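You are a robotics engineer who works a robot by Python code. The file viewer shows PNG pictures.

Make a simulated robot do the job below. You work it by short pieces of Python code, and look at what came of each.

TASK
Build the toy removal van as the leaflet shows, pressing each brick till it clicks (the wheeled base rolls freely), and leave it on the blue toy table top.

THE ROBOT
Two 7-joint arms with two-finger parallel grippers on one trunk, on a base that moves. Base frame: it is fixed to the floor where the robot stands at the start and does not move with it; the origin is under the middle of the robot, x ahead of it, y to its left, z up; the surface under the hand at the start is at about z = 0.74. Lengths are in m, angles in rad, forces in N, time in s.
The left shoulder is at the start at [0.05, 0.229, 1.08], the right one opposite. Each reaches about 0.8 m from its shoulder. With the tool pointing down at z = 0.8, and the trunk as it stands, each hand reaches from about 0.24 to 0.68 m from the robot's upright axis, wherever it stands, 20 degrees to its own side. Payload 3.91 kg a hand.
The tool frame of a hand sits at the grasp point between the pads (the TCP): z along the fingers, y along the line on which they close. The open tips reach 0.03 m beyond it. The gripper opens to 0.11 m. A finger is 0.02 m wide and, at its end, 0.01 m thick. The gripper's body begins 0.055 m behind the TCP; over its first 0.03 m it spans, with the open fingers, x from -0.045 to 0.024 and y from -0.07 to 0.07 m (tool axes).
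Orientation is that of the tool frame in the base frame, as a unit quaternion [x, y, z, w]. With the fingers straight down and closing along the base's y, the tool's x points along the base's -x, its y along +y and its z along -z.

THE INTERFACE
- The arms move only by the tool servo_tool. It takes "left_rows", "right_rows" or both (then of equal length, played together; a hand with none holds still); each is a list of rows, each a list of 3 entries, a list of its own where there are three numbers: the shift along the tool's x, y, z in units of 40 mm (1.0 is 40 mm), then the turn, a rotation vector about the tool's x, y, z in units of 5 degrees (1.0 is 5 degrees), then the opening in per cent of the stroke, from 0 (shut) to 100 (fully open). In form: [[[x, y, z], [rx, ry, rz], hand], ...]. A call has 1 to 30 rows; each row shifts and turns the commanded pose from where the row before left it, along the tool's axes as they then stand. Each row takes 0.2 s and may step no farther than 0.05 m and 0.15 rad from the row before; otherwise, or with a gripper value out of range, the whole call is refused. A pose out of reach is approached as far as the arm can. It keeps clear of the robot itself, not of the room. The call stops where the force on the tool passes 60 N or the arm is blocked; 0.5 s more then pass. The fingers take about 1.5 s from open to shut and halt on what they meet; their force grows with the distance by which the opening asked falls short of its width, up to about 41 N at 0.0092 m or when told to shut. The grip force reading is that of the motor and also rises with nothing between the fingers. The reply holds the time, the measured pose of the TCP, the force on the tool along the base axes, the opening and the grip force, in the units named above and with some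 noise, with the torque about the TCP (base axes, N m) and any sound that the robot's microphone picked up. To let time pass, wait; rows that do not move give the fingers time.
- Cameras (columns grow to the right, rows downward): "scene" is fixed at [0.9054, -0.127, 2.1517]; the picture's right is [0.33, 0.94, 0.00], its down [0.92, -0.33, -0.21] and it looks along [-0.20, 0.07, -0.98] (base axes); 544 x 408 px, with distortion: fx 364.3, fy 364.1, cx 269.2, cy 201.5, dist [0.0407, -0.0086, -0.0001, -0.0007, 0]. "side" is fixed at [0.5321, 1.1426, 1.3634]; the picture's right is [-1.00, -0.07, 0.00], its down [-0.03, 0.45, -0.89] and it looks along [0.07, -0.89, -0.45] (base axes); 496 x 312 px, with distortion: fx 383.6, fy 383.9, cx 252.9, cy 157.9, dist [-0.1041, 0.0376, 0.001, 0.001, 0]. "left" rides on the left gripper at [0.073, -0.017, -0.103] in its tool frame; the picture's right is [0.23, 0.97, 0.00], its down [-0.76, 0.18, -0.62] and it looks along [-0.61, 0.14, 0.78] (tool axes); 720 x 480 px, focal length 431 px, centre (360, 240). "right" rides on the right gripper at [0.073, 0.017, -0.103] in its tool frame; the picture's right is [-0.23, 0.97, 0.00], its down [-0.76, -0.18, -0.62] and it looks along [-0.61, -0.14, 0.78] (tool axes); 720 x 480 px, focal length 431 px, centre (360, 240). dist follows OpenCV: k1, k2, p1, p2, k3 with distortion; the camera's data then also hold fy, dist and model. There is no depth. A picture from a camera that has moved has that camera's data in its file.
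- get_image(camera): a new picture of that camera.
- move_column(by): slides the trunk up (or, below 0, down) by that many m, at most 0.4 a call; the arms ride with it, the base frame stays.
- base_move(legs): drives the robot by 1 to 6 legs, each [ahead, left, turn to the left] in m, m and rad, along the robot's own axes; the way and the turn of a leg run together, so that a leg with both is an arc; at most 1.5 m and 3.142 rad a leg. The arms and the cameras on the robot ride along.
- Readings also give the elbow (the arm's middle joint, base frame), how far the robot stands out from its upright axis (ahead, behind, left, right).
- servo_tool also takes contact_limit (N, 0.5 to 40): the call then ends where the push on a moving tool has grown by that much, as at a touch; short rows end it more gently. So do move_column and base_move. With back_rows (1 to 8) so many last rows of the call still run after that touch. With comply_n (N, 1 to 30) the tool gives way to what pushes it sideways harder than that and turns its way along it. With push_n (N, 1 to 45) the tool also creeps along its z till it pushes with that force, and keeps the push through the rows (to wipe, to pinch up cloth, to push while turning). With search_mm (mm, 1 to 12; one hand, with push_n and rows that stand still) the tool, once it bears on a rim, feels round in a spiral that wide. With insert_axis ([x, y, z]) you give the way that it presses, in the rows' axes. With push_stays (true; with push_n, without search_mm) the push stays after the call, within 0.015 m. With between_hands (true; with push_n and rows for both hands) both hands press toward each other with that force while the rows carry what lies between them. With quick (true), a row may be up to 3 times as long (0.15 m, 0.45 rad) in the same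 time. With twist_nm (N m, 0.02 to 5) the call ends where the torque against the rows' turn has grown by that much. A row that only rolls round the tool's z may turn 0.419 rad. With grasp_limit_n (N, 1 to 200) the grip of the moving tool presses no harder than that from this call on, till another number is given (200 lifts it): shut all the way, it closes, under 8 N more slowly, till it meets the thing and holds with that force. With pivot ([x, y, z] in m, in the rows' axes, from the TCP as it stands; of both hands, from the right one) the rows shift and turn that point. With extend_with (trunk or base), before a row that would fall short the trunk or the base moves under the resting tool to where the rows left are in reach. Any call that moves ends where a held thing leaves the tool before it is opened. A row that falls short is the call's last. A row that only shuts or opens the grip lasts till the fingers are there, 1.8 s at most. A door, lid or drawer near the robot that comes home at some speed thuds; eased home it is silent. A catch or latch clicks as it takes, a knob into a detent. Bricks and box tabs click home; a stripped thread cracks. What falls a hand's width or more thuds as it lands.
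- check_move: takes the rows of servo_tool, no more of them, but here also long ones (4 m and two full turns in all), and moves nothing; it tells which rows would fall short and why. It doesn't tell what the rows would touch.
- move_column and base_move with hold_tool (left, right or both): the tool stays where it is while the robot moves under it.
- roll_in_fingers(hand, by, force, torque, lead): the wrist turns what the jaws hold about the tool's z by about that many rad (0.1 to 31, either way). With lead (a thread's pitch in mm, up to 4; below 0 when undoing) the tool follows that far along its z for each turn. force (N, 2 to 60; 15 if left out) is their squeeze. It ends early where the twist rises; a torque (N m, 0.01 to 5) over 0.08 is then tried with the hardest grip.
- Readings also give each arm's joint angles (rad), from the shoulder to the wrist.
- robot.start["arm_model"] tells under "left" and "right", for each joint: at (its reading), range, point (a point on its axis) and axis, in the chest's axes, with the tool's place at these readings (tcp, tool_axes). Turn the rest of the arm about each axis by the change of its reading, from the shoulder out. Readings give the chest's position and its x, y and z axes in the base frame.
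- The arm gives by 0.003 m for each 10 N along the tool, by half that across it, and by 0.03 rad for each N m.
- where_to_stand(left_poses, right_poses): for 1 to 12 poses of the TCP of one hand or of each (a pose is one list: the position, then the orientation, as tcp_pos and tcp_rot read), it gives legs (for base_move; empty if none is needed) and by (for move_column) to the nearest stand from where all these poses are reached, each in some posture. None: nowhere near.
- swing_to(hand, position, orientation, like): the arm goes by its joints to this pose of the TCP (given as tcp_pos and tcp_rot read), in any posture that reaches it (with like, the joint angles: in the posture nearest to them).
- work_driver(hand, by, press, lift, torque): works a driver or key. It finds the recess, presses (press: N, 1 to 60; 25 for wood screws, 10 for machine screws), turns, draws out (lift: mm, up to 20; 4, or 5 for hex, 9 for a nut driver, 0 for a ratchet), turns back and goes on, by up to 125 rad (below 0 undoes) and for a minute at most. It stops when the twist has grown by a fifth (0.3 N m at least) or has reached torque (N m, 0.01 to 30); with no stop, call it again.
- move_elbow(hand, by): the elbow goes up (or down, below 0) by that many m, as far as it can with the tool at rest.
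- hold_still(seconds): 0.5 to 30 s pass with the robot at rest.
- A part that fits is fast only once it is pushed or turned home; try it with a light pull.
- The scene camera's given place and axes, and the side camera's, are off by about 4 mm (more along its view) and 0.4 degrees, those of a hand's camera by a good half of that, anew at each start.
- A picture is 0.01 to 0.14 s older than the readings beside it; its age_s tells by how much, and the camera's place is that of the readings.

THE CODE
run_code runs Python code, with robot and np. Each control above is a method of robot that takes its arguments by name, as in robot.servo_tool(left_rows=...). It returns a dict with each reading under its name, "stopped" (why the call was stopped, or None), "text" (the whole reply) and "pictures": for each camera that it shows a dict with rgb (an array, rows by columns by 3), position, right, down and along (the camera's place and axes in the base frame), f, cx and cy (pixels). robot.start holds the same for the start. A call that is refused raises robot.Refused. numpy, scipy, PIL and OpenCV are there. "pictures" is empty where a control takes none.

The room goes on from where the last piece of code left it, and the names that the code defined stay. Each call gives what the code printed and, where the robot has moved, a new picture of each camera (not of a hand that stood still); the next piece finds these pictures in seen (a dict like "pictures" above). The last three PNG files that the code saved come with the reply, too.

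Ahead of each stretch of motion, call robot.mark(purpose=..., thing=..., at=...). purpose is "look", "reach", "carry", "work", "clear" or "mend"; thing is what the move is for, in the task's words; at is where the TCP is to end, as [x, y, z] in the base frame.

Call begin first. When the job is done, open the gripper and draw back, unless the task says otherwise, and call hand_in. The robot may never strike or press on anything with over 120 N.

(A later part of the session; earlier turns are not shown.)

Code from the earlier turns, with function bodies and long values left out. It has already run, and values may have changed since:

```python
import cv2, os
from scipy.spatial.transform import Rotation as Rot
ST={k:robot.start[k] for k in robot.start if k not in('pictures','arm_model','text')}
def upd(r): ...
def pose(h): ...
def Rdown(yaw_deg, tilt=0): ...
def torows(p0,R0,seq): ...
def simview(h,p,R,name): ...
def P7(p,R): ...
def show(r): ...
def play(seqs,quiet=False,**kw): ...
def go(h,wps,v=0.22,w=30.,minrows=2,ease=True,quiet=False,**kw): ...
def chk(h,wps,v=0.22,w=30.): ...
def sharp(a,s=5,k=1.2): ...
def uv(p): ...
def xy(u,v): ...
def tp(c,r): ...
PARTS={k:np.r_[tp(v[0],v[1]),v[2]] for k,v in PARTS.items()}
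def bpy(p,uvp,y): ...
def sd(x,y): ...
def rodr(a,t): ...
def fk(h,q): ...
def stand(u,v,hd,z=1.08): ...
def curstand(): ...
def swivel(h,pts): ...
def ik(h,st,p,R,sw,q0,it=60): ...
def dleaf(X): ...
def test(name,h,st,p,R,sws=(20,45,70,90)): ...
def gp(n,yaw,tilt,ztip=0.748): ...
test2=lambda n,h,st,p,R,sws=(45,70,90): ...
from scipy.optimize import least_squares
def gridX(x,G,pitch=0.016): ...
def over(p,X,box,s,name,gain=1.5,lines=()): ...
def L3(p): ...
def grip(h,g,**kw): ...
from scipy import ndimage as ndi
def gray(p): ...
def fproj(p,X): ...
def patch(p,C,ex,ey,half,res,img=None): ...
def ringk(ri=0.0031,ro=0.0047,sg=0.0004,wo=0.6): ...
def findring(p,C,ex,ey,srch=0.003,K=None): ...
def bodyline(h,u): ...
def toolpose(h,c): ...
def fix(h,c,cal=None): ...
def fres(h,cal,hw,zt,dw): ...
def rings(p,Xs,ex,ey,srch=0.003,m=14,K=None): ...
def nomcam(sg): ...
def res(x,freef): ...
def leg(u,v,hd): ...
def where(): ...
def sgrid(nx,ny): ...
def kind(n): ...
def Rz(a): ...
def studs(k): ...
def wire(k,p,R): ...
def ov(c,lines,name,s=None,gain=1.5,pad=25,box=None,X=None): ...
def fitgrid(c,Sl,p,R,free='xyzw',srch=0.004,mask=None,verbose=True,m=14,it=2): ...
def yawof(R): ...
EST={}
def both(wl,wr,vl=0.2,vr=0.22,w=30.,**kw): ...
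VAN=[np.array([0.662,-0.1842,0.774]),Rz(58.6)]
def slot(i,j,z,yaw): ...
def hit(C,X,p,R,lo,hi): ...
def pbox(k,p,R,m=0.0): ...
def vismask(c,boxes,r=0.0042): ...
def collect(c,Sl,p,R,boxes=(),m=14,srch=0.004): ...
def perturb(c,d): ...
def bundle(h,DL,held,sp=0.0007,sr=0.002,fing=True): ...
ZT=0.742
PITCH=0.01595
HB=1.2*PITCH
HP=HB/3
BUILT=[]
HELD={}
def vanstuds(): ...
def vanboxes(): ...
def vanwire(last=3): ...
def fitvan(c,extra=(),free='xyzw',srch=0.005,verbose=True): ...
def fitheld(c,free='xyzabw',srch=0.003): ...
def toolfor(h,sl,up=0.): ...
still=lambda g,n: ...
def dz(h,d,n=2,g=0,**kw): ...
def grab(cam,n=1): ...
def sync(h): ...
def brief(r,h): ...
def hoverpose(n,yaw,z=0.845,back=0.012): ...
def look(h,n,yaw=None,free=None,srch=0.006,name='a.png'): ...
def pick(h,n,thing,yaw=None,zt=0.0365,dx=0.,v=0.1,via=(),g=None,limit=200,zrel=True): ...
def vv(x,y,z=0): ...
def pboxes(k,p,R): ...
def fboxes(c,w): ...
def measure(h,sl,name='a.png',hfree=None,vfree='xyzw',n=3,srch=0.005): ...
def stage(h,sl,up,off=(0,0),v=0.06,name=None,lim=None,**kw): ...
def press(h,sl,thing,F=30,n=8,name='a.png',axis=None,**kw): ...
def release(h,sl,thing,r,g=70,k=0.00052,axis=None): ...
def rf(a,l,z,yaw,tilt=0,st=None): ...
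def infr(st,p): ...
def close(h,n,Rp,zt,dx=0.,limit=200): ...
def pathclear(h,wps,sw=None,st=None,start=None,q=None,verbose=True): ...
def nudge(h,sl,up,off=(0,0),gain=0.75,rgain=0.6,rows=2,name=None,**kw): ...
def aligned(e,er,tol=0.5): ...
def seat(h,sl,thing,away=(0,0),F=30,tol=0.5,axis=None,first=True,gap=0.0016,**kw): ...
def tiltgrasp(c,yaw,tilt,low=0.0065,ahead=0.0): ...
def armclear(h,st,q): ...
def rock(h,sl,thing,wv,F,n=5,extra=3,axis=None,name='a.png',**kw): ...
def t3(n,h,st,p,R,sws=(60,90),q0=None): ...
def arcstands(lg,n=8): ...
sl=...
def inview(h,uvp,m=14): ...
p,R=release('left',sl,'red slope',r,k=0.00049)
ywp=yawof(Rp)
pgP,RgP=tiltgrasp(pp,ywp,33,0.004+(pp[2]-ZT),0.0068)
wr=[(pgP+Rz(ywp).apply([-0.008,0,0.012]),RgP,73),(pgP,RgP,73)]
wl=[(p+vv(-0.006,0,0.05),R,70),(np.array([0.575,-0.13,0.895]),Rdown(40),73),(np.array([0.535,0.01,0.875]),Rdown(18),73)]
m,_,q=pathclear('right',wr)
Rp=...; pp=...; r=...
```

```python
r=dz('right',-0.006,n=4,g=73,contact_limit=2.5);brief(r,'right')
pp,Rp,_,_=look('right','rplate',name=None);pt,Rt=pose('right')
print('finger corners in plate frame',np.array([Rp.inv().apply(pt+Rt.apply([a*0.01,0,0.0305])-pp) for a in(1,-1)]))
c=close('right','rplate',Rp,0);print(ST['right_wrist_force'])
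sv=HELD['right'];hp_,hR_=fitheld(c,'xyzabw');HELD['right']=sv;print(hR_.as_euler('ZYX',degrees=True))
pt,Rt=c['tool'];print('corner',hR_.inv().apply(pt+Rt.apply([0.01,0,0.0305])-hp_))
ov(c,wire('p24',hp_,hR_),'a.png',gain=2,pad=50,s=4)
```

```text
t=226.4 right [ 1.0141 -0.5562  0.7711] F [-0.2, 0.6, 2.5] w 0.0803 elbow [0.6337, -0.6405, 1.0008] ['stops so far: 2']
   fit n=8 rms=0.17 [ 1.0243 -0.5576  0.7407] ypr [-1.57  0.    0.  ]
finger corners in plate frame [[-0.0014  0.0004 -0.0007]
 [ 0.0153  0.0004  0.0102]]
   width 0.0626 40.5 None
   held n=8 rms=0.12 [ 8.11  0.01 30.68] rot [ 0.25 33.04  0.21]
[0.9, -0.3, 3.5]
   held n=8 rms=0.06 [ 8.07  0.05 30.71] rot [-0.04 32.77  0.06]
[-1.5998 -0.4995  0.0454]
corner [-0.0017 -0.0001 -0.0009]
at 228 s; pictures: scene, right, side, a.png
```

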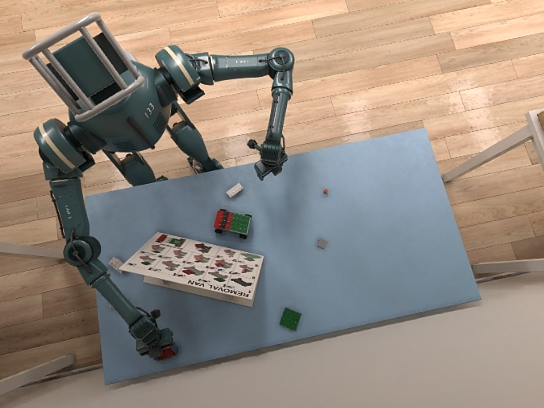

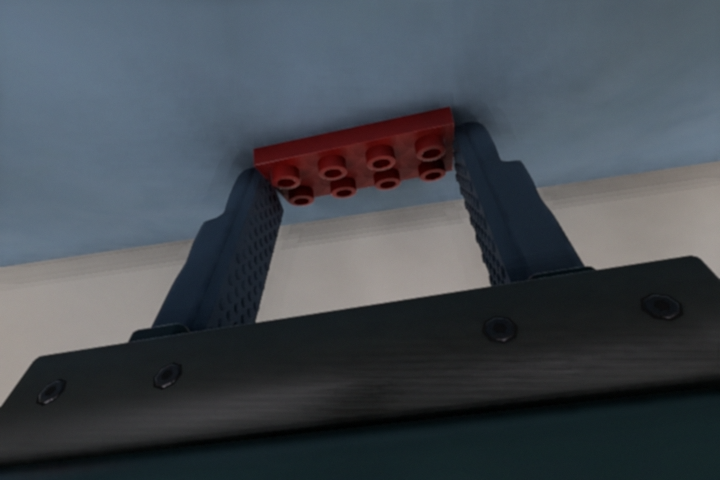

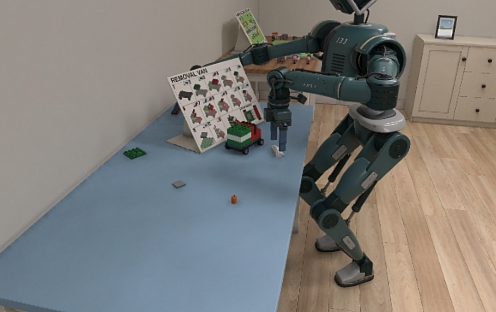

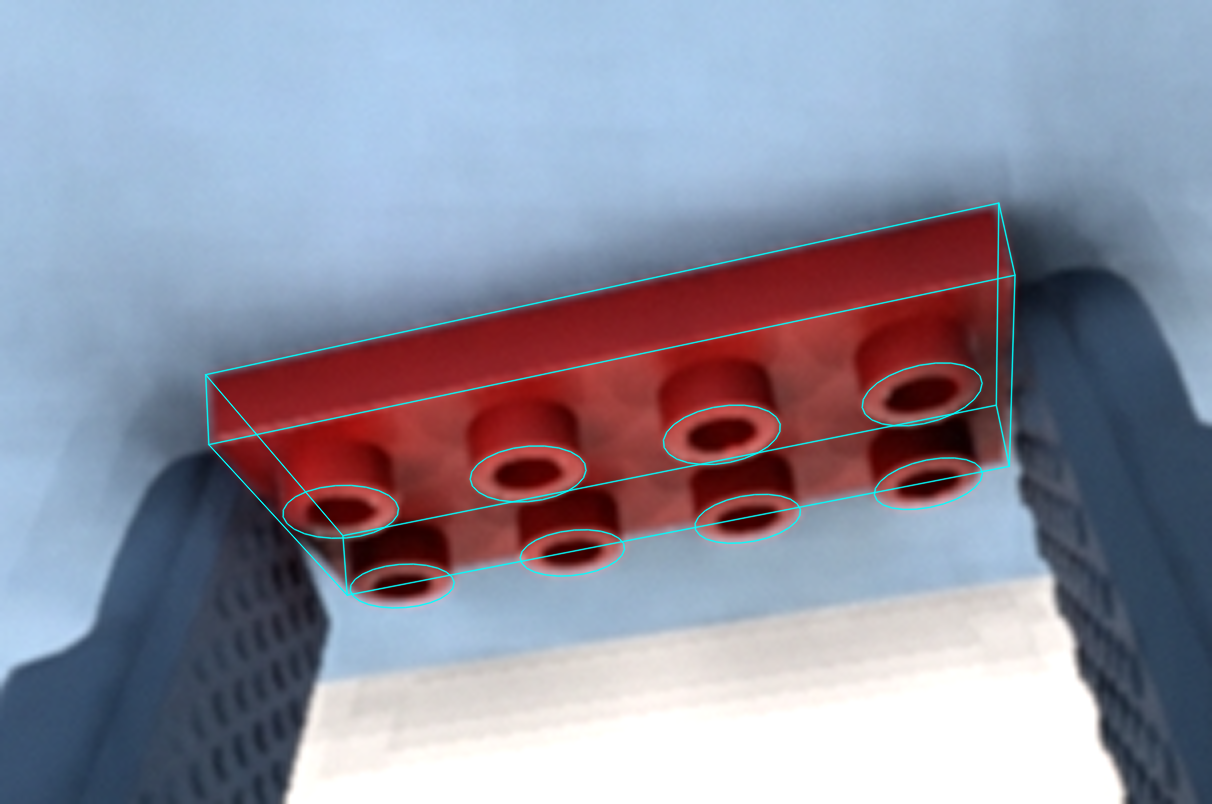

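```python
sl=(-1,0,3*HB,0)
p,R=pose('right');th,Rh=toolfor('right',sl,0.02);th=th+vv(-0.004,0)
w0=[(p+[-0.003,0,0.012],R,0),(p+[-0.04,-0.015,0.045],R,0)]
robot.mark(purpose='carry',thing='red plate',at=L3(toolfor('right',sl)[0]))
r=go('right',w0,v=0.07,quiet=True);brief(r,'right')
c=fix('right',grab('right',3));sync('right');hp0=HELD['right'][1].copy();fitheld(c,'xyzabw')
wA=[(np.array([0.92,-0.625,0.86]),Rdown(-1,33),0),(np.array([0.885,-0.66,0.95]),Rdown(0,33),0),(np.array([0.81,-0.635,1.09]),Rdown(5,33),0),(np.array([0.69,-0.42,1.10]),Rdown(35,33),0),(np.array([0.625,-0.28,0.98]),Rdown(55,33),0)]
wE=[(th+vv(-0.022,0,0.015),Rh,0),(th,Rh,0)]
m,_,_=pathclear('right',wA+wE,sw=92);ck=chk('right',wA+wE);print(ck)
if m.min()>0.025 and ck.startswith('every') and np.linalg.norm(HELD['right'][1]-hp0)<0.002:
    r=go('right',wA+wE,v=0.15,w=30,quiet=True);brief(r,'right')
    q=np.array(r['right_joint angles']);print(q,swivel('right',fk('right',q)[2]),armclear('right',curstand(),q))
    _=measure('right',sl,srch=0.007,hfree='xyzabw')
```

```text
t=229.3 right [ 0.9738 -0.5711  0.8155] F [0.5, 0.8, -0.4] w 0.0626 elbow [0.6154, -0.7199, 1.0251] ['stops so far: 2']
   held n=8 rms=0.08 [ 7.94  0.04 30.77] rot [-0.08 32.52  0.05]
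   leaflet clearance (upper,fore,wrist,hand) [0.043 0.047 0.075 0.065] ik err 0.0000 sw 92 
   qmin [ 1.32  0.36 -1.96  1.14 -2.1   1.   -2.4 ] qmax [ 2.35  1.25 -1.37  2.13 -1.56  1.5  -2.19]
every row is in reach
 t=236.7 right [ 0.6463 -0.2142  0.8817] F [-0.3, 0.2, -0.4] w 0.0626 elbow [0.6409, -0.5986, 1.0412] ['stops so far: 2']
[ 1.45   0.363 -1.545  1.868 -2.112  1.192 -2.271] 94.52343366467818 [0.04   0.0447 0.1335 0.0845]
   held n=8 rms=0.12 [ 7.89  0.02 31.04] rot [ 0.05 32.71  0.17]
   fit n=8 rms=0.32 [ 0.6612 -0.189   0.774 ] ypr [58.15  0.    0.  ]
   OFFSET mm (rear,near,up) [-4.04 -0.88 21.88] deg [ 0.07 -0.23 -0.19]
at 237 s; pictures: scene, right, side, a.png
```

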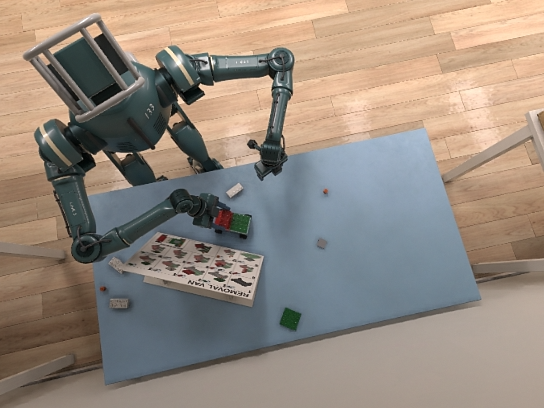

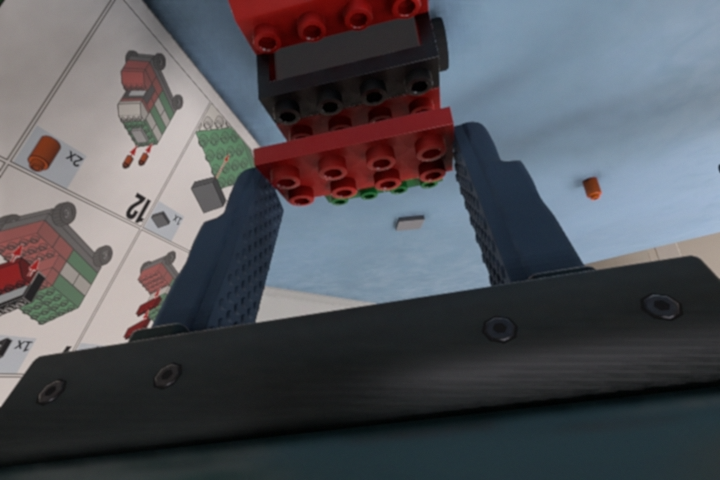

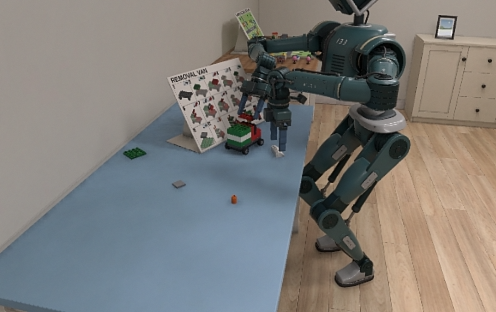

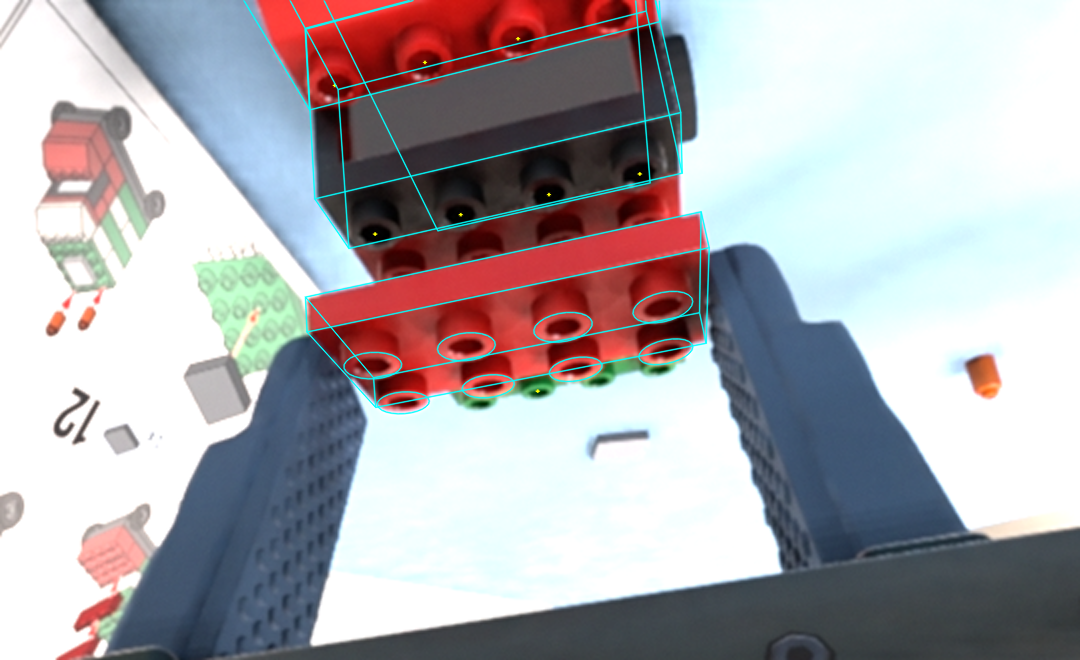

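```python
def edgepts(c,A,B,boxes=(),step=3.,srch=3.,trim=2.5):
    a,b=fproj(c,A),fproj(c,B);L=np.linalg.norm(b-a)
    if L<2*trim+1: return []
    t=(b-a)/L;nrm=np.array([-t[1],t[0]]);out=[];img=c['rgb'].astype(np.float32)
    dA=(A-c['position'])@c['_R'][2];dB=(B-c['position'])@c['_R'][2]
    ks=np.arange(-srch-1,srch+1.01,0.25)
    for s in np.linspace(trim,L-trim,max(2,int((L-2*trim)/step)+1)):
        f=s/L;f3=f/dB/(f/dB+(1-f)/dA);X=A+(B-A)*f3;u=a+t*s
        if not(4<u[0]<716 and 4<u[1]<bodyline(c['hand'],u[0])-5): continue
        Xn=X+(c['position']-X)*0.004
        if any(hit(c['position'],Xn+o,*bx) for bx in boxes for o in(0*X,)): continue
        g=u[None,None]+ks[None,:,None]*nrm+np.array([-1,0,1])[:,None,None]*t
        pr=cv2.remap(img,g[...,0].astype(np.float32),g[...,1].astype(np.float32),cv2.INTER_CUBIC).mean(0)
        d=np.linalg.norm(ndi.gaussian_filter1d(pr,2.0,axis=0,order=1,mode='nearest'),axis=1)*4
        i=4+int(np.argmax(d[4:-4]))
        if i in(4,len(ks)-5) or d[i]<3: continue
        den=d[i-1]-2*d[i]+d[i+1];o=0.5*(d[i-1]-d[i+1])/den if den<0 else 0
        out.append((X,u+nrm*(ks[i]+o*0.25),nrm))
    return out
def fitedges(c,segs,p,R,free='xyzw',boxes=(),Sl=None,smask=None,it=3,srch=3.,ws=1.0,verbose=True):
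    sel=[j for j,ch in enumerate('xyzabw') if ch in free];p=np.array(p,float)
    for k in range(it):
        Xl=[];Uu=[];Nn=[];Ww=[]
        for A,B in segs:
            e=edgepts(c,R.apply(A)+p,R.apply(B)+p,boxes,srch=srch if k==0 else 1.5)
            for X,u,n in e: Xl.append(R.inv().apply(X-p));Uu.append(u);Nn.append(n);Ww.append(min(1,np.sqrt(6/len(e))))
        Xl,Uu,Nn,Ww=map(np.array,(Xl,Uu,Nn,Ww));Ss=np.zeros((0,3));Us=np.zeros((0,2))
        if Sl is not None and len(Sl):
            Xs=R.apply(Sl)+p;ok=np.array([j for j in range(len(Sl)) if smask is None or smask(Xs[j])],int)
            if len(ok):
                i,u,sc=rings(c,Xs[ok],R.apply([1,0,0]),R.apply([0,1,0]),0.002)
                if len(i): Ss,Us=Sl[ok[i]],u
        ctr=Xl.mean(0)
        def mk(x):
            d=np.zeros(6);d[sel]=x;R2=R*Rot.from_rotvec(d[3:]);return p+R.apply(d[:3])+R.apply(ctr)-R2.apply(ctr),R2
        def f(x):
            p2,R2=mk(x);r1=((fproj(c,R2.apply(Xl)+p2)-Uu)*Nn).sum(1)*Ww
            return np.r_[r1,(fproj(c,R2.apply(Ss)+p2)-Us).ravel()*ws if len(Ss) else [],x*0.1]
        s=least_squares(f,np.zeros(len(sel)),loss='soft_l1',f_scale=0.25,x_scale=0.001);p,R=mk(s.x)
    fitedges.last=R.apply(Xl)+p
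    if verbose: print('   edges n=%d studs=%d rms=%.2f'%(len(Xl),len(Ss),np.sqrt(np.mean(s.fun**2))),p,R.as_euler('ZYX',degrees=True).round(2))
    return p,R
def V3(*a): return np.array(a,float)
hw=2*PITCH-0.0001
def cabsegs():
    x=-2*PITCH+0.0001;S_=[(V3(x,-hw,3*HB),V3(x,hw,3*HB))]
    for sg in(1,-1):
        S_.append((V3(x,sg*hw,2*HB+0.002),V3(x,sg*hw,3*HB)))
        S_.append((V3(x,sg*hw,3*HB),V3(0,sg*hw,3*HB)))
        S_.append((V3(-3*PITCH,sg*hw,2*HB),V3(x,sg*hw,2*HB)))
    return S_
def platesegs(nx):
    a=nx*PITCH/2-0.0001
    return [(V3(-a,-hw,0),V3(-a,hw,0)),(V3(-a,-hw,HP),V3(-a,hw,HP)),(V3(-a,-hw,0),V3(-a,-hw,HP)),(V3(-a,hw,0),V3(-a,hw,HP))]
def measure2(h,sl,hsegs,vsegs,name='a.png',hfree='xyzabw',box=(200,0,520,230),n=4):
    c=fix(h,grab(h,n));k,hp,hR=HELD[h];pt,Rt=c['tool'];fb=fboxes(c,ST[h+'_width'])
    hp,hR=fitedges(c,hsegs,pt+Rt.apply(hp),Rt*hR,hfree,fb,studs(k));Xh=fitedges.last
    HELD[h]=(k,Rt.inv().apply(hp-pt),Rt.inv()*hR)
    ob=pboxes(k,hp,hR)+fb
    fitvan(c,ob,'xyzw',0.004);p0=VAN[0].copy()
    VAN[0],VAN[1]=fitedges(c,vsegs,VAN[0],VAN[1],'xyzw',ob,vanstuds(),vismask(c,ob+vanboxes()),ws=0.7,srch=4)
    sp,sR=slot(*sl);e=VAN[1].inv().apply(hp-sp)*1e3;er=VAN[1].inv().apply((hR*sR.inv()).as_rotvec(degrees=True))
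    print('   OFFSET mm',e.round(2),'deg',er.round(2),' studs-only van differs',(VAN[1].inv().apply(p0-VAN[0])*1e3).round(2))
    if name: ov(c,[],name,box=box,s=4,gain=1.6,X=np.vstack([Xh,fitedges.last]))
    ST[h+'_tcp_pos'],ST[h+'_tcp_rot']=pt,Rt.as_quat();measure.c=c
    return e,er
_=measure2('right',sl,platesegs(2),cabsegs())
```

```text
edges n=143 studs=8 rms=0.16 [ 0.652  -0.2056  0.8528] [58.27 -0.49  0.24]
   fit n=7 rms=0.13 [ 0.6612 -0.1888  0.7738] ypr [58.34  0.    0.  ]
   edges n=124 studs=7 rms=0.25 [ 0.6629 -0.1871  0.7721] [58.05  0.    0.  ]
   OFFSET mm [-5.56 -0.59 23.21] deg [ 0.25 -0.49  0.22]  studs-only van differs [-2.39  0.49  1.7 ]
at 237 s; pictures: a.png
```

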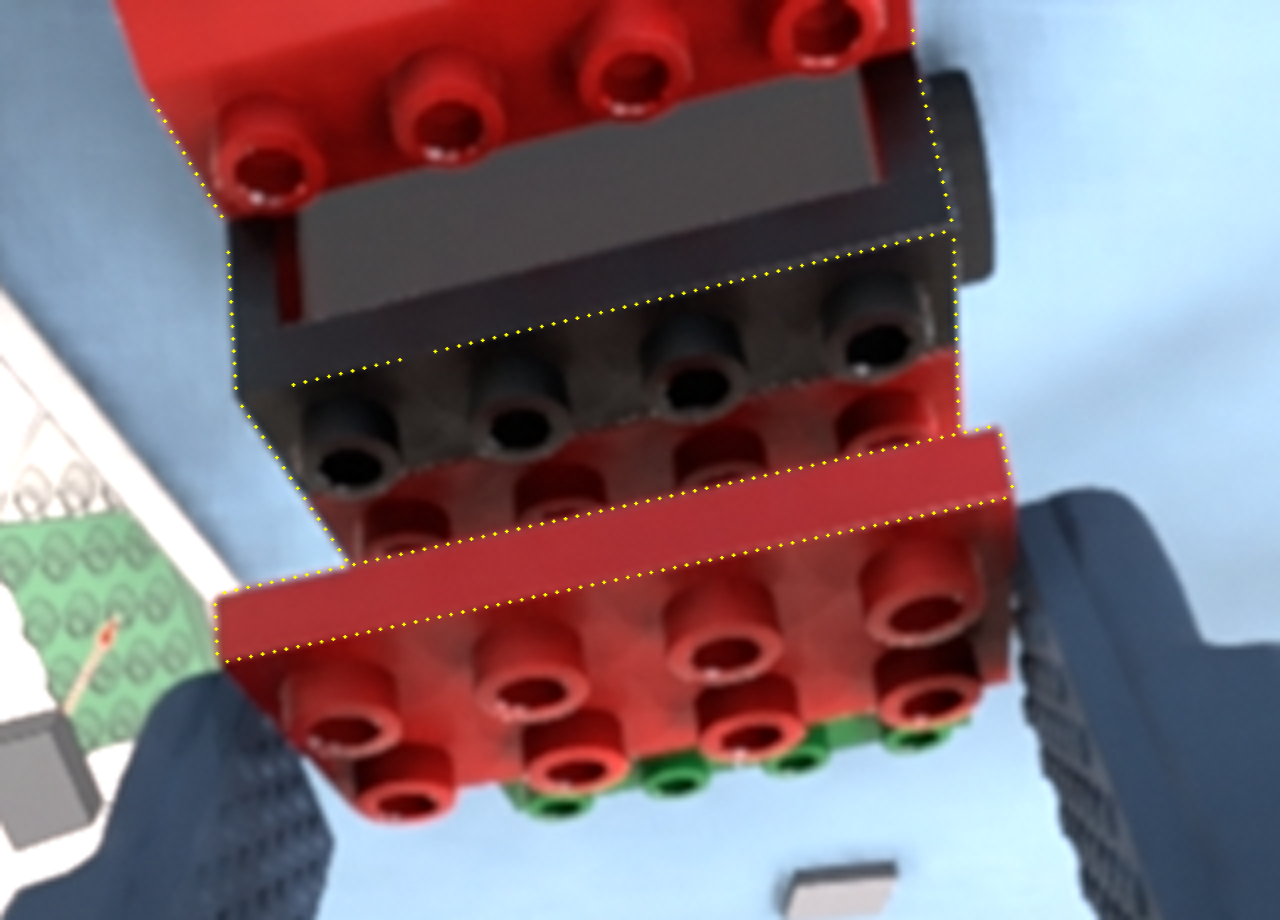

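```python
c=measure.c;pt,Rt=c['tool'];k,hp,hR=HELD['right'];hp,hR=pt+Rt.apply(hp),Rt*hR
SV=vanstuds();vp0,vR0=np.array([0.6612,-0.1888,0.7738]),Rz(58.1)
def rel(p,ref,R): return (R.inv().apply(p-ref)*1e3).round(2)
for nm,Sl in(('slope row',SV[abs(SV[:,0]+2.5*PITCH)<0.001]),('window row',SV[abs(SV[:,0]+1.5*PITCH)<0.001])):
    p_,R_,rms,n=fitgrid(c,Sl,vp0,vR0,'xyzw',0.003,m=8,verbose=False);print(nm,n,round(rms,2),rel(p_,vp0,vR0),round(yawof(R_),2))
SP=studs('p24')
for nm,Sl in(('plate front',SP[:4]),('plate rear',SP[4:]),('plate all',SP)):
    p_,R_,rms,n=fitgrid(c,Sl,hp,hR,'xyzw',0.003,m=8,verbose=False);print(nm,n,round(rms,2),rel(p_,hp,hR),round(yawof(R_),2))
ob=pboxes(k,hp,hR)+fboxes(c,0.0626)
for gm in(1,2.2):
    c2=dict(c);c2['rgb']=255*(c['rgb']/255)**gm*(1 if gm==1 else 2.5)
    p_,R_=fitedges(c2,cabsegs(),vp0,vR0,'xyzw',ob,srch=4,verbose=False);print('gamma',gm,'van edges',rel(p_,vp0,vR0),round(yawof(R_),2))
    p_,R_=fitedges(c2,platesegs(2),hp,hR,'xyzw',fboxes(c,0.0626),verbose=False);print('gamma',gm,'plate edges',rel(p_,hp,hR),round(yawof(R_),2))
```

```text
slope row 3 0.04 [-0.08 -0.04  0.04] 58.27
window row 4 0.11 [ 0.24  0.01 -0.15] 58.47
plate front 4 0.05 [-0.82  0.12  0.49] 58.1
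plate rear 4 0.12 [-1.45  0.09  0.75] 58.5
plate all 8 0.15 [-0.93  0.12  0.51] 58.11
gamma 1 van edges [ 2.45 -0.51 -1.7 ] 58.06
gamma 1 plate edges [ 0.12 -0.01 -0.09] 58.26
gamma 2.2 van edges [ 1.84 -0.47 -1.28] 58.08
gamma 2.2 plate edges [-0.24  0.03  0.13] 58.15
at 237 s; pictures: none, as the robot has not moved
```

```python
HELD['right']=('p24',np.array([0.00795,0.00003,0.0309]),Rot.from_rotvec([0,32.85,0.1],degrees=True)*Rdown(0))
VAN[0],VAN[1]=vp0,vR0
_=measure('right',sl,None,srch=0.003)
e,er,r=nudge('right',sl,0.0075,gain=0.9,rgain=0.9,rows=4,srch=0.003)
e,er,r=nudge('right',sl,0.0048,gain=0.8,srch=0.003,name='a.png')
```

```text
held n=8 rms=0.12 [ 7.93  0.03 31.01] rot [ 0.02 32.85  0.16]
   fit n=7 rms=0.13 [ 0.6612 -0.1888  0.7738] ypr [58.33  0.    0.  ]
   OFFSET mm (rear,near,up) [-4.25 -0.89 22.05] deg [ 0.1  -0.09 -0.36]
 t=237.9 right [ 0.6459 -0.2125  0.8666] F [0.0, 0.2, 0.6] w 0.0626 elbow [0.6416, -0.5956, 1.0329] ['stops so far: 2']
   held n=8 rms=0.10 [ 7.86  0.01 31.12] rot [ 0.04 32.85  0.22]
   fit n=16 rms=0.38 [ 0.6595 -0.1894  0.7741] ypr [58.25  0.    0.  ]
   OFFSET mm (rear,near,up) [0.48 0.65 4.45] deg [ 0.16 -0.17  0.21]
 t=238.4 right [ 0.6454 -0.2117  0.867 ] F [0.1, 0.1, -0.2] w 0.0626 elbow [0.6414, -0.5983, 1.0332] ['stops so far: 2']
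   held n=8 rms=0.09 [ 7.87  0.01 31.11] rot [ 0.02 32.85  0.18]
   fit n=11 rms=0.43 [ 0.66   -0.1898  0.7734] ypr [58.25  0.    0.  ]
   OFFSET mm (rear,near,up) [0.61 0.52 5.38] deg [ 0.12 -0.14  0.26]
at 238 s; pictures: scene, right, side, a.png
```

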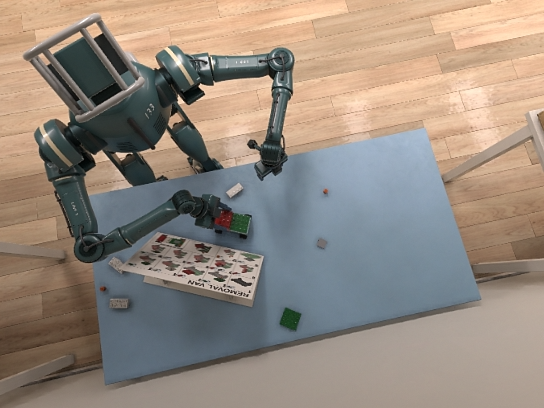

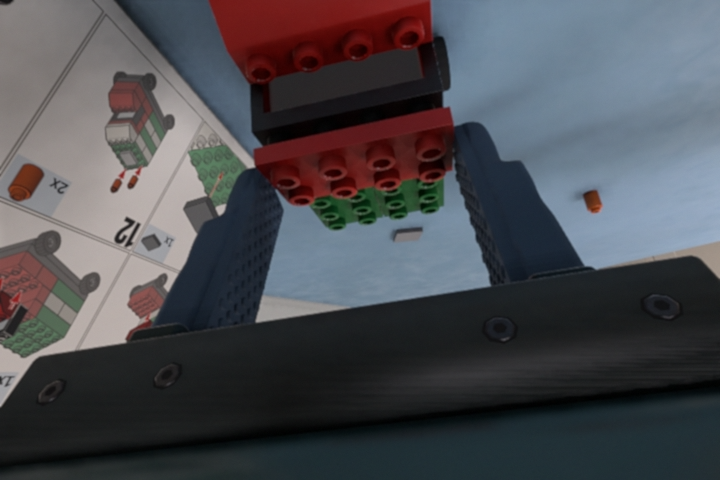

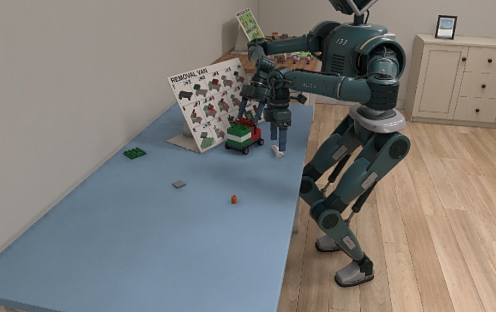

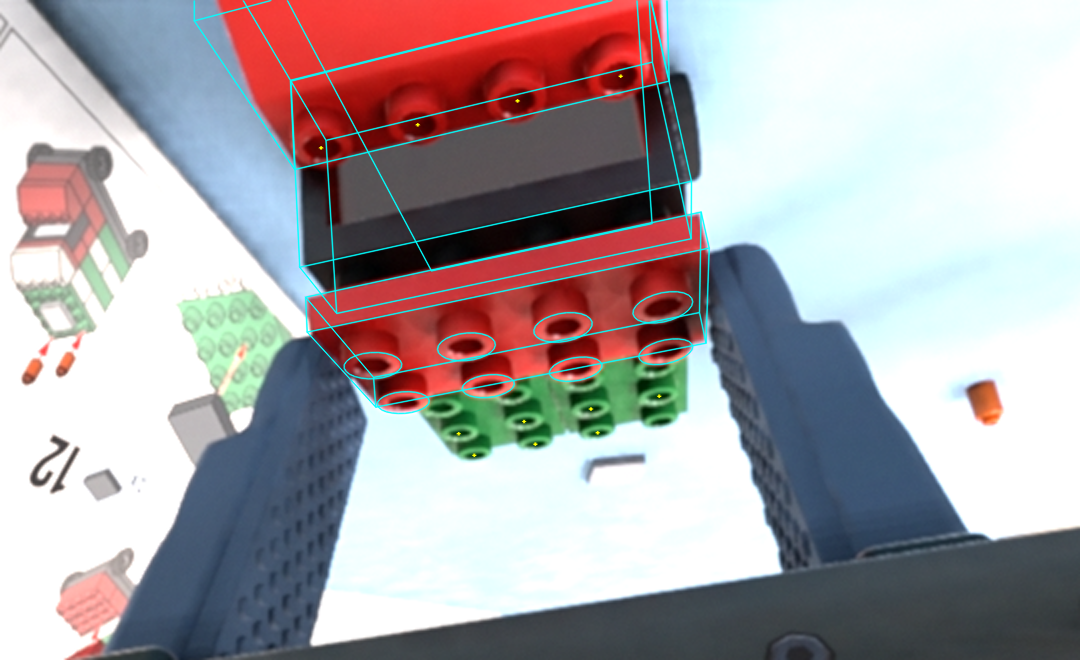

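```python
_vanstuds=vanstuds;VF=[None]
def vanstuds():
    S_=_vanstuds()
    return S_ if VF[0] is None else S_[VF[0](S_)]
VF[0]=lambda S_:abs(S_[:,0]+2.5*PITCH)<0.001
_=measure('right',sl,None,srch=0.003,n=6)
c=measure.c;pt,Rt=c['tool'];k,hp,hR=HELD['right'];hp,hR=pt+Rt.apply(hp),Rt*hR
p_,R_,rms,n=fitgrid(c,SP[:4],hp,hR,'xyzw',0.003,verbose=False);print('plate front row',rel(p_,hp,hR))
VF[0]=None
p_,R_,rms,n=fitgrid(c,vanstuds(),VAN[0],VAN[1],'xyzbw',0.002,mask=vismask(c,pboxes(k,hp,hR)+vanboxes()));sp=p_+R_.apply([-PITCH,0,3*HB]);print('pitch free',rel(hp,sp,R_))
VF[0]=lambda S_:abs(S_[:,0]+2.5*PITCH)<0.001
```

```text
held n=8 rms=0.09 [ 7.88  0.02 31.09] rot [ 0.02 32.85  0.18]
   fit n=4 rms=0.05 [ 0.6607 -0.189   0.7724] ypr [58.22  0.    0.  ]
   OFFSET mm (rear,near,up) [-0.45  0.7   6.38] deg [ 0.12 -0.14  0.28]
plate front row [ 0.18 -0.03 -0.12]
   fit n=12 rms=0.34 [ 0.6608 -0.1886  0.7728] ypr [58.3  -0.52 -0.  ]
pitch free [-0.27  0.67  6.19]
at 238 s; pictures: none, as the robot has not moved
```

```python
e,er,r=nudge('right',sl,0.0047,gain=0.8,srch=0.003,n=5)
if not aligned(e,er): e,er,r=nudge('right',sl,0.0046,gain=0.7,srch=0.003,n=5)
ax=pose('right')[1].inv().apply([0,0,-1])
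if aligned(e,er,0.55): e,er,r=press('right',sl,'red plate',F=28,axis=ax,srch=0.003,hfree='xyzabw')
```

```text
t=239.1 right [ 0.6474 -0.2119  0.8649] F [-0.3, -0.4, -0.8] w 0.0626 elbow [0.6407, -0.5976, 1.0285] ['stops so far: 2']
   held n=8 rms=0.09 [ 7.82  0.   31.2 ] rot [ 0.02 32.85  0.18]
   fit n=4 rms=0.11 [ 0.6616 -0.189   0.7729] ypr [58.15  0.    0.  ]
   OFFSET mm (rear,near,up) [-0.1  -0.19  4.63] deg [ 0.08 -0.06  0.27]
 t=240.9 right [ 0.6476 -0.2098  0.8601] F [1.9, -1.4, 28.3] w 0.0626 elbow [0.6414, -0.5989, 1.0248] ['stops so far: 2']
   torque [0.2, -0.19, -0.05]
   held n=8 rms=0.09 [ 7.67  0.05 31.14] rot [-0.14 31.9   0.1 ]
   fit n=4 rms=0.15 [ 0.6615 -0.188   0.7721] ypr [58.33  0.    0.  ]
   OFFSET mm (rear,near,up) [ 1.18 -0.04  0.28] deg [ 0.06 -2.69  0.13]
at 241 s; pictures: scene, right, side, a.png
```

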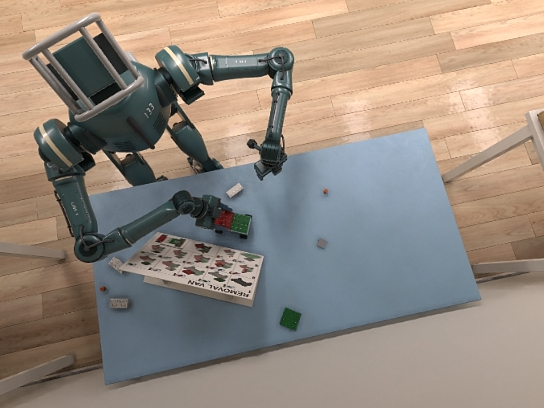

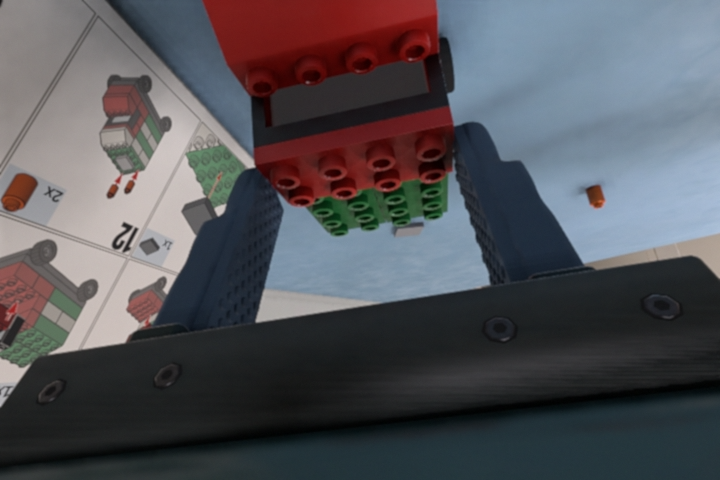

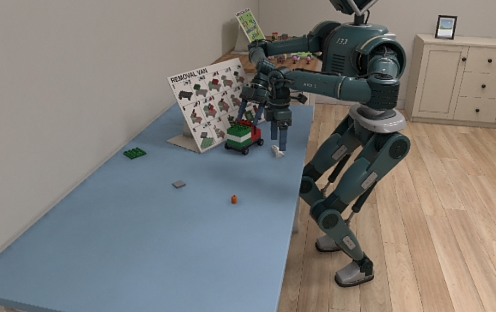

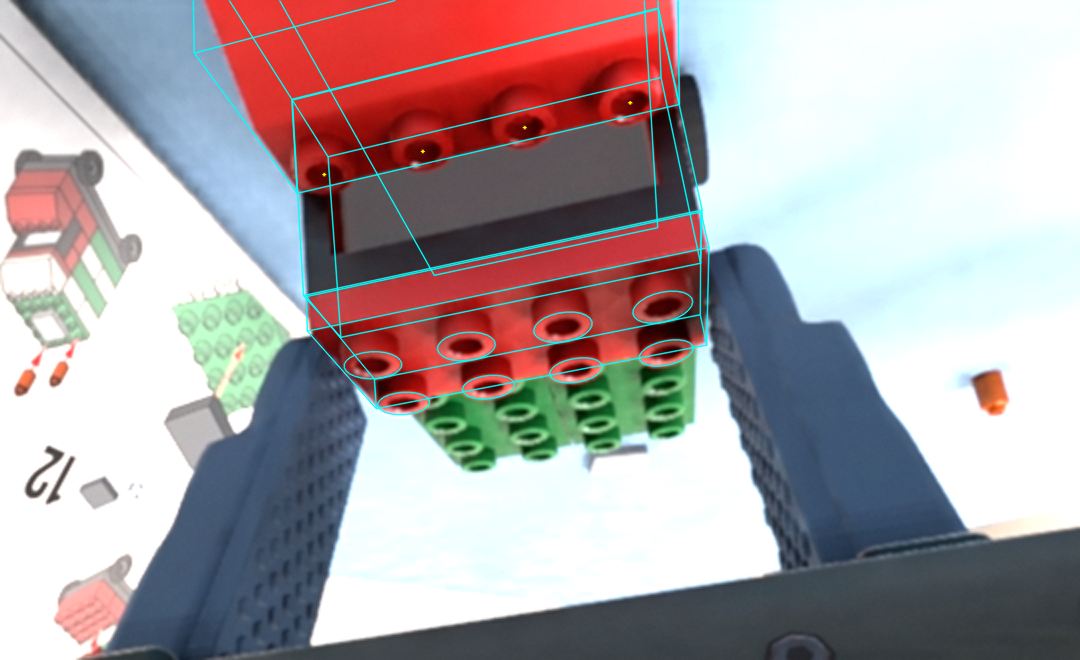

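```python
e,er,r=rock('right',sl,'red plate',[0,2.6,0],33,n=5,extra=2,axis=ax,srch=0.003,hfree='xyzabw')
```

```text
t=242.5 right [ 0.6486 -0.2079  0.8596] F [1.5, -1.0, 32.2] w 0.0626 elbow [0.6396, -0.5904, 1.0265] ['heard: click', 'stops so far: 2']
   torque [0.38, -0.16, 0.0]
   held n=8 rms=0.14 [ 7.72  0.05 30.83] rot [-0.1  32.1   0.15]
   fit n=4 rms=0.23 [ 0.6611 -0.1871  0.7722] ypr [58.24  0.    0.  ]
   OFFSET mm (rear,near,up) [ 0.95 -0.05 -0.3 ] deg [ 0.08 -0.39  0.08]
at 243 s; pictures: scene, side, a.png
```

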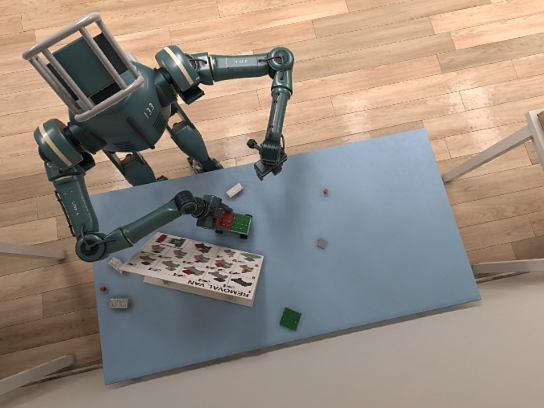

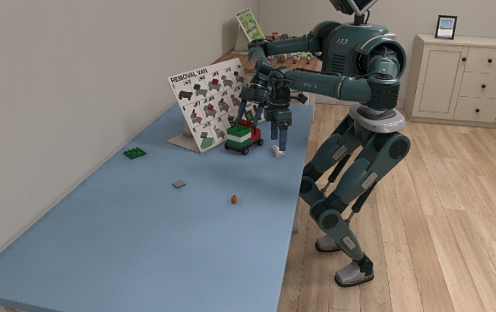

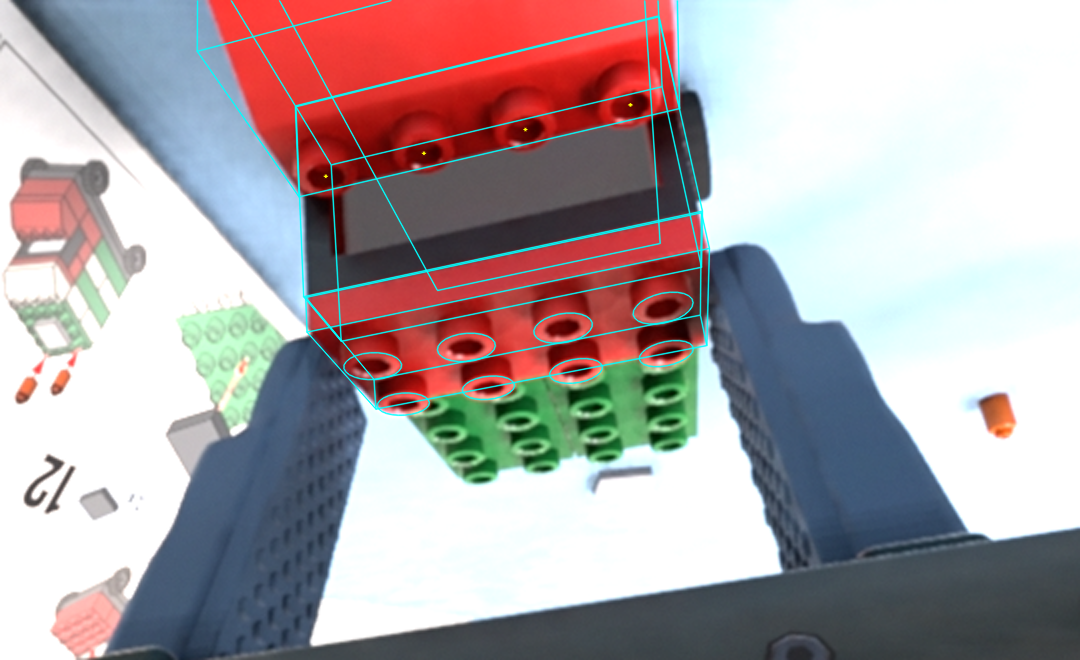

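```python
print(sl, VAN[0], VAN[1].as_euler('xyz',degrees=True))
print(r['text'])
```

```text
(-1, 0, 0.05741999999999999, 0) [ 0.6611 -0.1871  0.7722] [ 0.      0.     58.2351]
time: 242.5
left_tcp_pos: [0.5343, 0.0099, 0.8739]
left_tcp_rot: [-0.154, 0.988, 0.001, 0.001]
left_wrist_force: [0.7, -0.6, -0.4]
left_mean force: [-0.12, -0.46, 0.01]
left_torque: [0.02, 0.01, -0.03]
left_width: 0.0803
left_grip_force: 0.0
left_joint angles: [1.504, 1.108, -1.525, 1.922, 1.538, -1.569, 0.817]
left_elbow: [0.2643, 0.1368, 1.0658]
right_tcp_pos: [0.6486, -0.2079, 0.8596]
right_tcp_rot: [-0.468, 0.838, 0.135, 0.245]
right_wrist_force: [1.5, -1.0, 32.2]
right_mean force: [2.56, -1.46, 32.27]
right_torque: [0.38, -0.16, 0.0]
right_width: 0.0626
right_grip_force: 41.4
right_joint angles: [1.414, 0.337, -1.574, 1.815, -2.147, 1.155, -2.285]
right_elbow: [0.6396, -0.5904, 1.0265]
right joints allow a turn about the tool's z of: [5.934, -1.396]
trunk travel left (down, up): [-0.295, 0.208]
robot x, y, heading: [0.2183, -0.3977, 0.303]
stands out: [0.514, 0.295, 0.56, 0.363]
chest position: [0.2149, -0.398, 1.0744]
chest axes: [[0.9542, 0.2991, 0.0024], [-0.2991, 0.9542, 0.0005], [-0.0021, -0.0012, 1.0]]
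heard: click
stops so far: 2
at 243 s; pictures: none, as the robot has not moved
```

```python
print(PARTS); print({k:(v[0].round(4),round(yawof(v[1]),1)) for k,v in EST.items()})
```

```text
{'w1': array([ 0.4847, -0.6491, 42.    ]), 'w2': array([  0.6625,  -0.647 , -58.6   ]), 'w3': array([  0.7997,  -0.6736, -18.    ]), 'r14b': array([  0.981 ,  -0.6498, -18.6   ]), 'rplate': array([ 1.0216, -0.5581, -1.    ]), 'r14a': array([  0.519 ,  -0.2452, -90.    ]), 'wslope': array([ 0.5358, -0.1423, 18.    ]), 'g1': array([ 0.5624, -0.0072, -9.    ]), 'r1': array([  0.5484,   0.0873, -33.    ]), 'window': array([ 0.6317, -0.0058, -3.    ]), 'r2': array([ 0.7584, -0.0604, 86.4   ]), 'rslope': array([ 0.75  ,  0.0355, 10.    ]), 'g2': array([ 0.7584,  0.1328, 76.4   ]), 'tile': array([  0.8438,   0.1048, -43.    ]), 'w4': array([  0.8984,  -0.0408, -33.    ]), 'g3': array([  0.9362,   0.0474, -69.    ]), 'g4': array([ 1.043, -0.219, 25.   ]), 'gplate': array([  1.0622,  -0.1024, -42.    ]), 'or1': array([ 0.729 , -0.7163,  0.    ]), 'or2': array([0.6583, 0.193 , 0.    ]), 'base': array([ 0.4917, -0.4825, -5.5   ])}
{'g1': (array([ 0.5606, -0.0039,  0.7438]), -13.4), 'r1': (array([0.5465, 0.091 , 0.7423]), -32.8), 'window': (array([ 0.6323, -0.0038,  0.7432]), -4.9), 'or2': (array([0.6553, 0.1991, 0.742 ]), 0.0), 'wslope': (array([ 0.5377, -0.1415,  0.7426]), 18.0), 'r2': (array([ 0.7594, -0.0552,  0.74  ]), 85.5), 'g2': (array([0.7578, 0.1394, 0.7425]), -105.6), 'rslope': (array([0.748 , 0.0405, 0.742 ]), 10.7), 'g3': (array([0.9356, 0.0519, 0.742 ]), -71.2), 'r14a': (array([ 0.5213, -0.2448,  0.7425]), 89.1), 'w1': (array([ 0.4912, -0.6456,  0.7416]), -136.4), 'w4': (array([ 0.8983, -0.0361,  0.7417]), -33.3), 'gplate': (array([ 1.0643, -0.0965,  0.742 ]), -40.8), 'g4': (array([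 1.0439, -0.2115,  0.7414]), 24.7), 'w3': (array([ 0.8029, -0.6713,  0.742 ]), -20.5), 'or1': (array([ 0.732 , -0.7153,  0.742 ]), 0.0), 'r14b': (array([ 0.9829, -0.6464,  0.7395]), -19.1), 'rplate': (array([ 1.0243, -0.5576,  0.7407]), -1.6)}
at 243 s; pictures: none, as the robot has not moved
```

```python
h='right';p,R=pose(h);tp_,tR=toolfor(h,sl)
print('tool vs seated', VAN[1].inv().apply((R*tR.inv()).as_rotvec(degrees=True)).round(2), VAN[1].inv().apply(p-tp_).round(4))
robot.mark(purpose='clear',thing='red plate',at=L3(p+[0,0,0.04]))
k_,hp,hR=HELD[h];foot=p+R.apply(hp);seq=[]
for i in range(1,4):
    R2=Rot.from_rotvec(VAN[1].apply([0,-1.0,0])*i/3,degrees=True)*R;seq.append((foot-R2.apply(hp)+[0,0,32*0.00040*i/3],R2,0))
r=upd(robot.servo_tool(right_rows=torows(p,R,seq)));brief(r,h);print(r['right_torque'])
if r['right_wrist_force'][2]>4.5:
    r=dz(h,(r['right_wrist_force'][2]-1.5)*0.00042,n=1);brief(r,h)
r=grip(h,70);brief(r,h)
BUILT.append((HELD[h][0],)+tuple(sl));HELD.pop(h);VF[0]=None
print(sync(h))
```

```text
tool vs seated [ 0.08 -0.39  0.08] [ 0.0007 -0.0001 -0.0004]
 t=243.4 right [ 0.6481 -0.2092  0.8596] F [0.8, -1.4, 10.7] w 0.0626 elbow [0.6419, -0.5915, 1.0269] ['stops so far: 2']
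[0.07, -0.2, 0.03]
 t=243.9 right [ 0.648  -0.2094  0.8597] F [1.1, -0.5, 3.5] w 0.0626 elbow [0.6419, -0.5915, 1.0269] ['stops so far: 2']
 t=244.5 right [ 0.6473 -0.2107  0.8577] F [-0.5, -0.6, -0.2] w 0.0766 elbow [0.6433, -0.5934, 1.0283] ['stops so far: 2']
(array([ 0.6477, -0.2111,  0.8559]), Rotation.from_matrix(array([[-0.4507, -0.8513,  0.2686],
                            [-0.7266,  0.5247,  0.4436],
                            [-0.5185,  0.0047, -0.855 ]])))
at 245 s; pictures: scene, right, side
```

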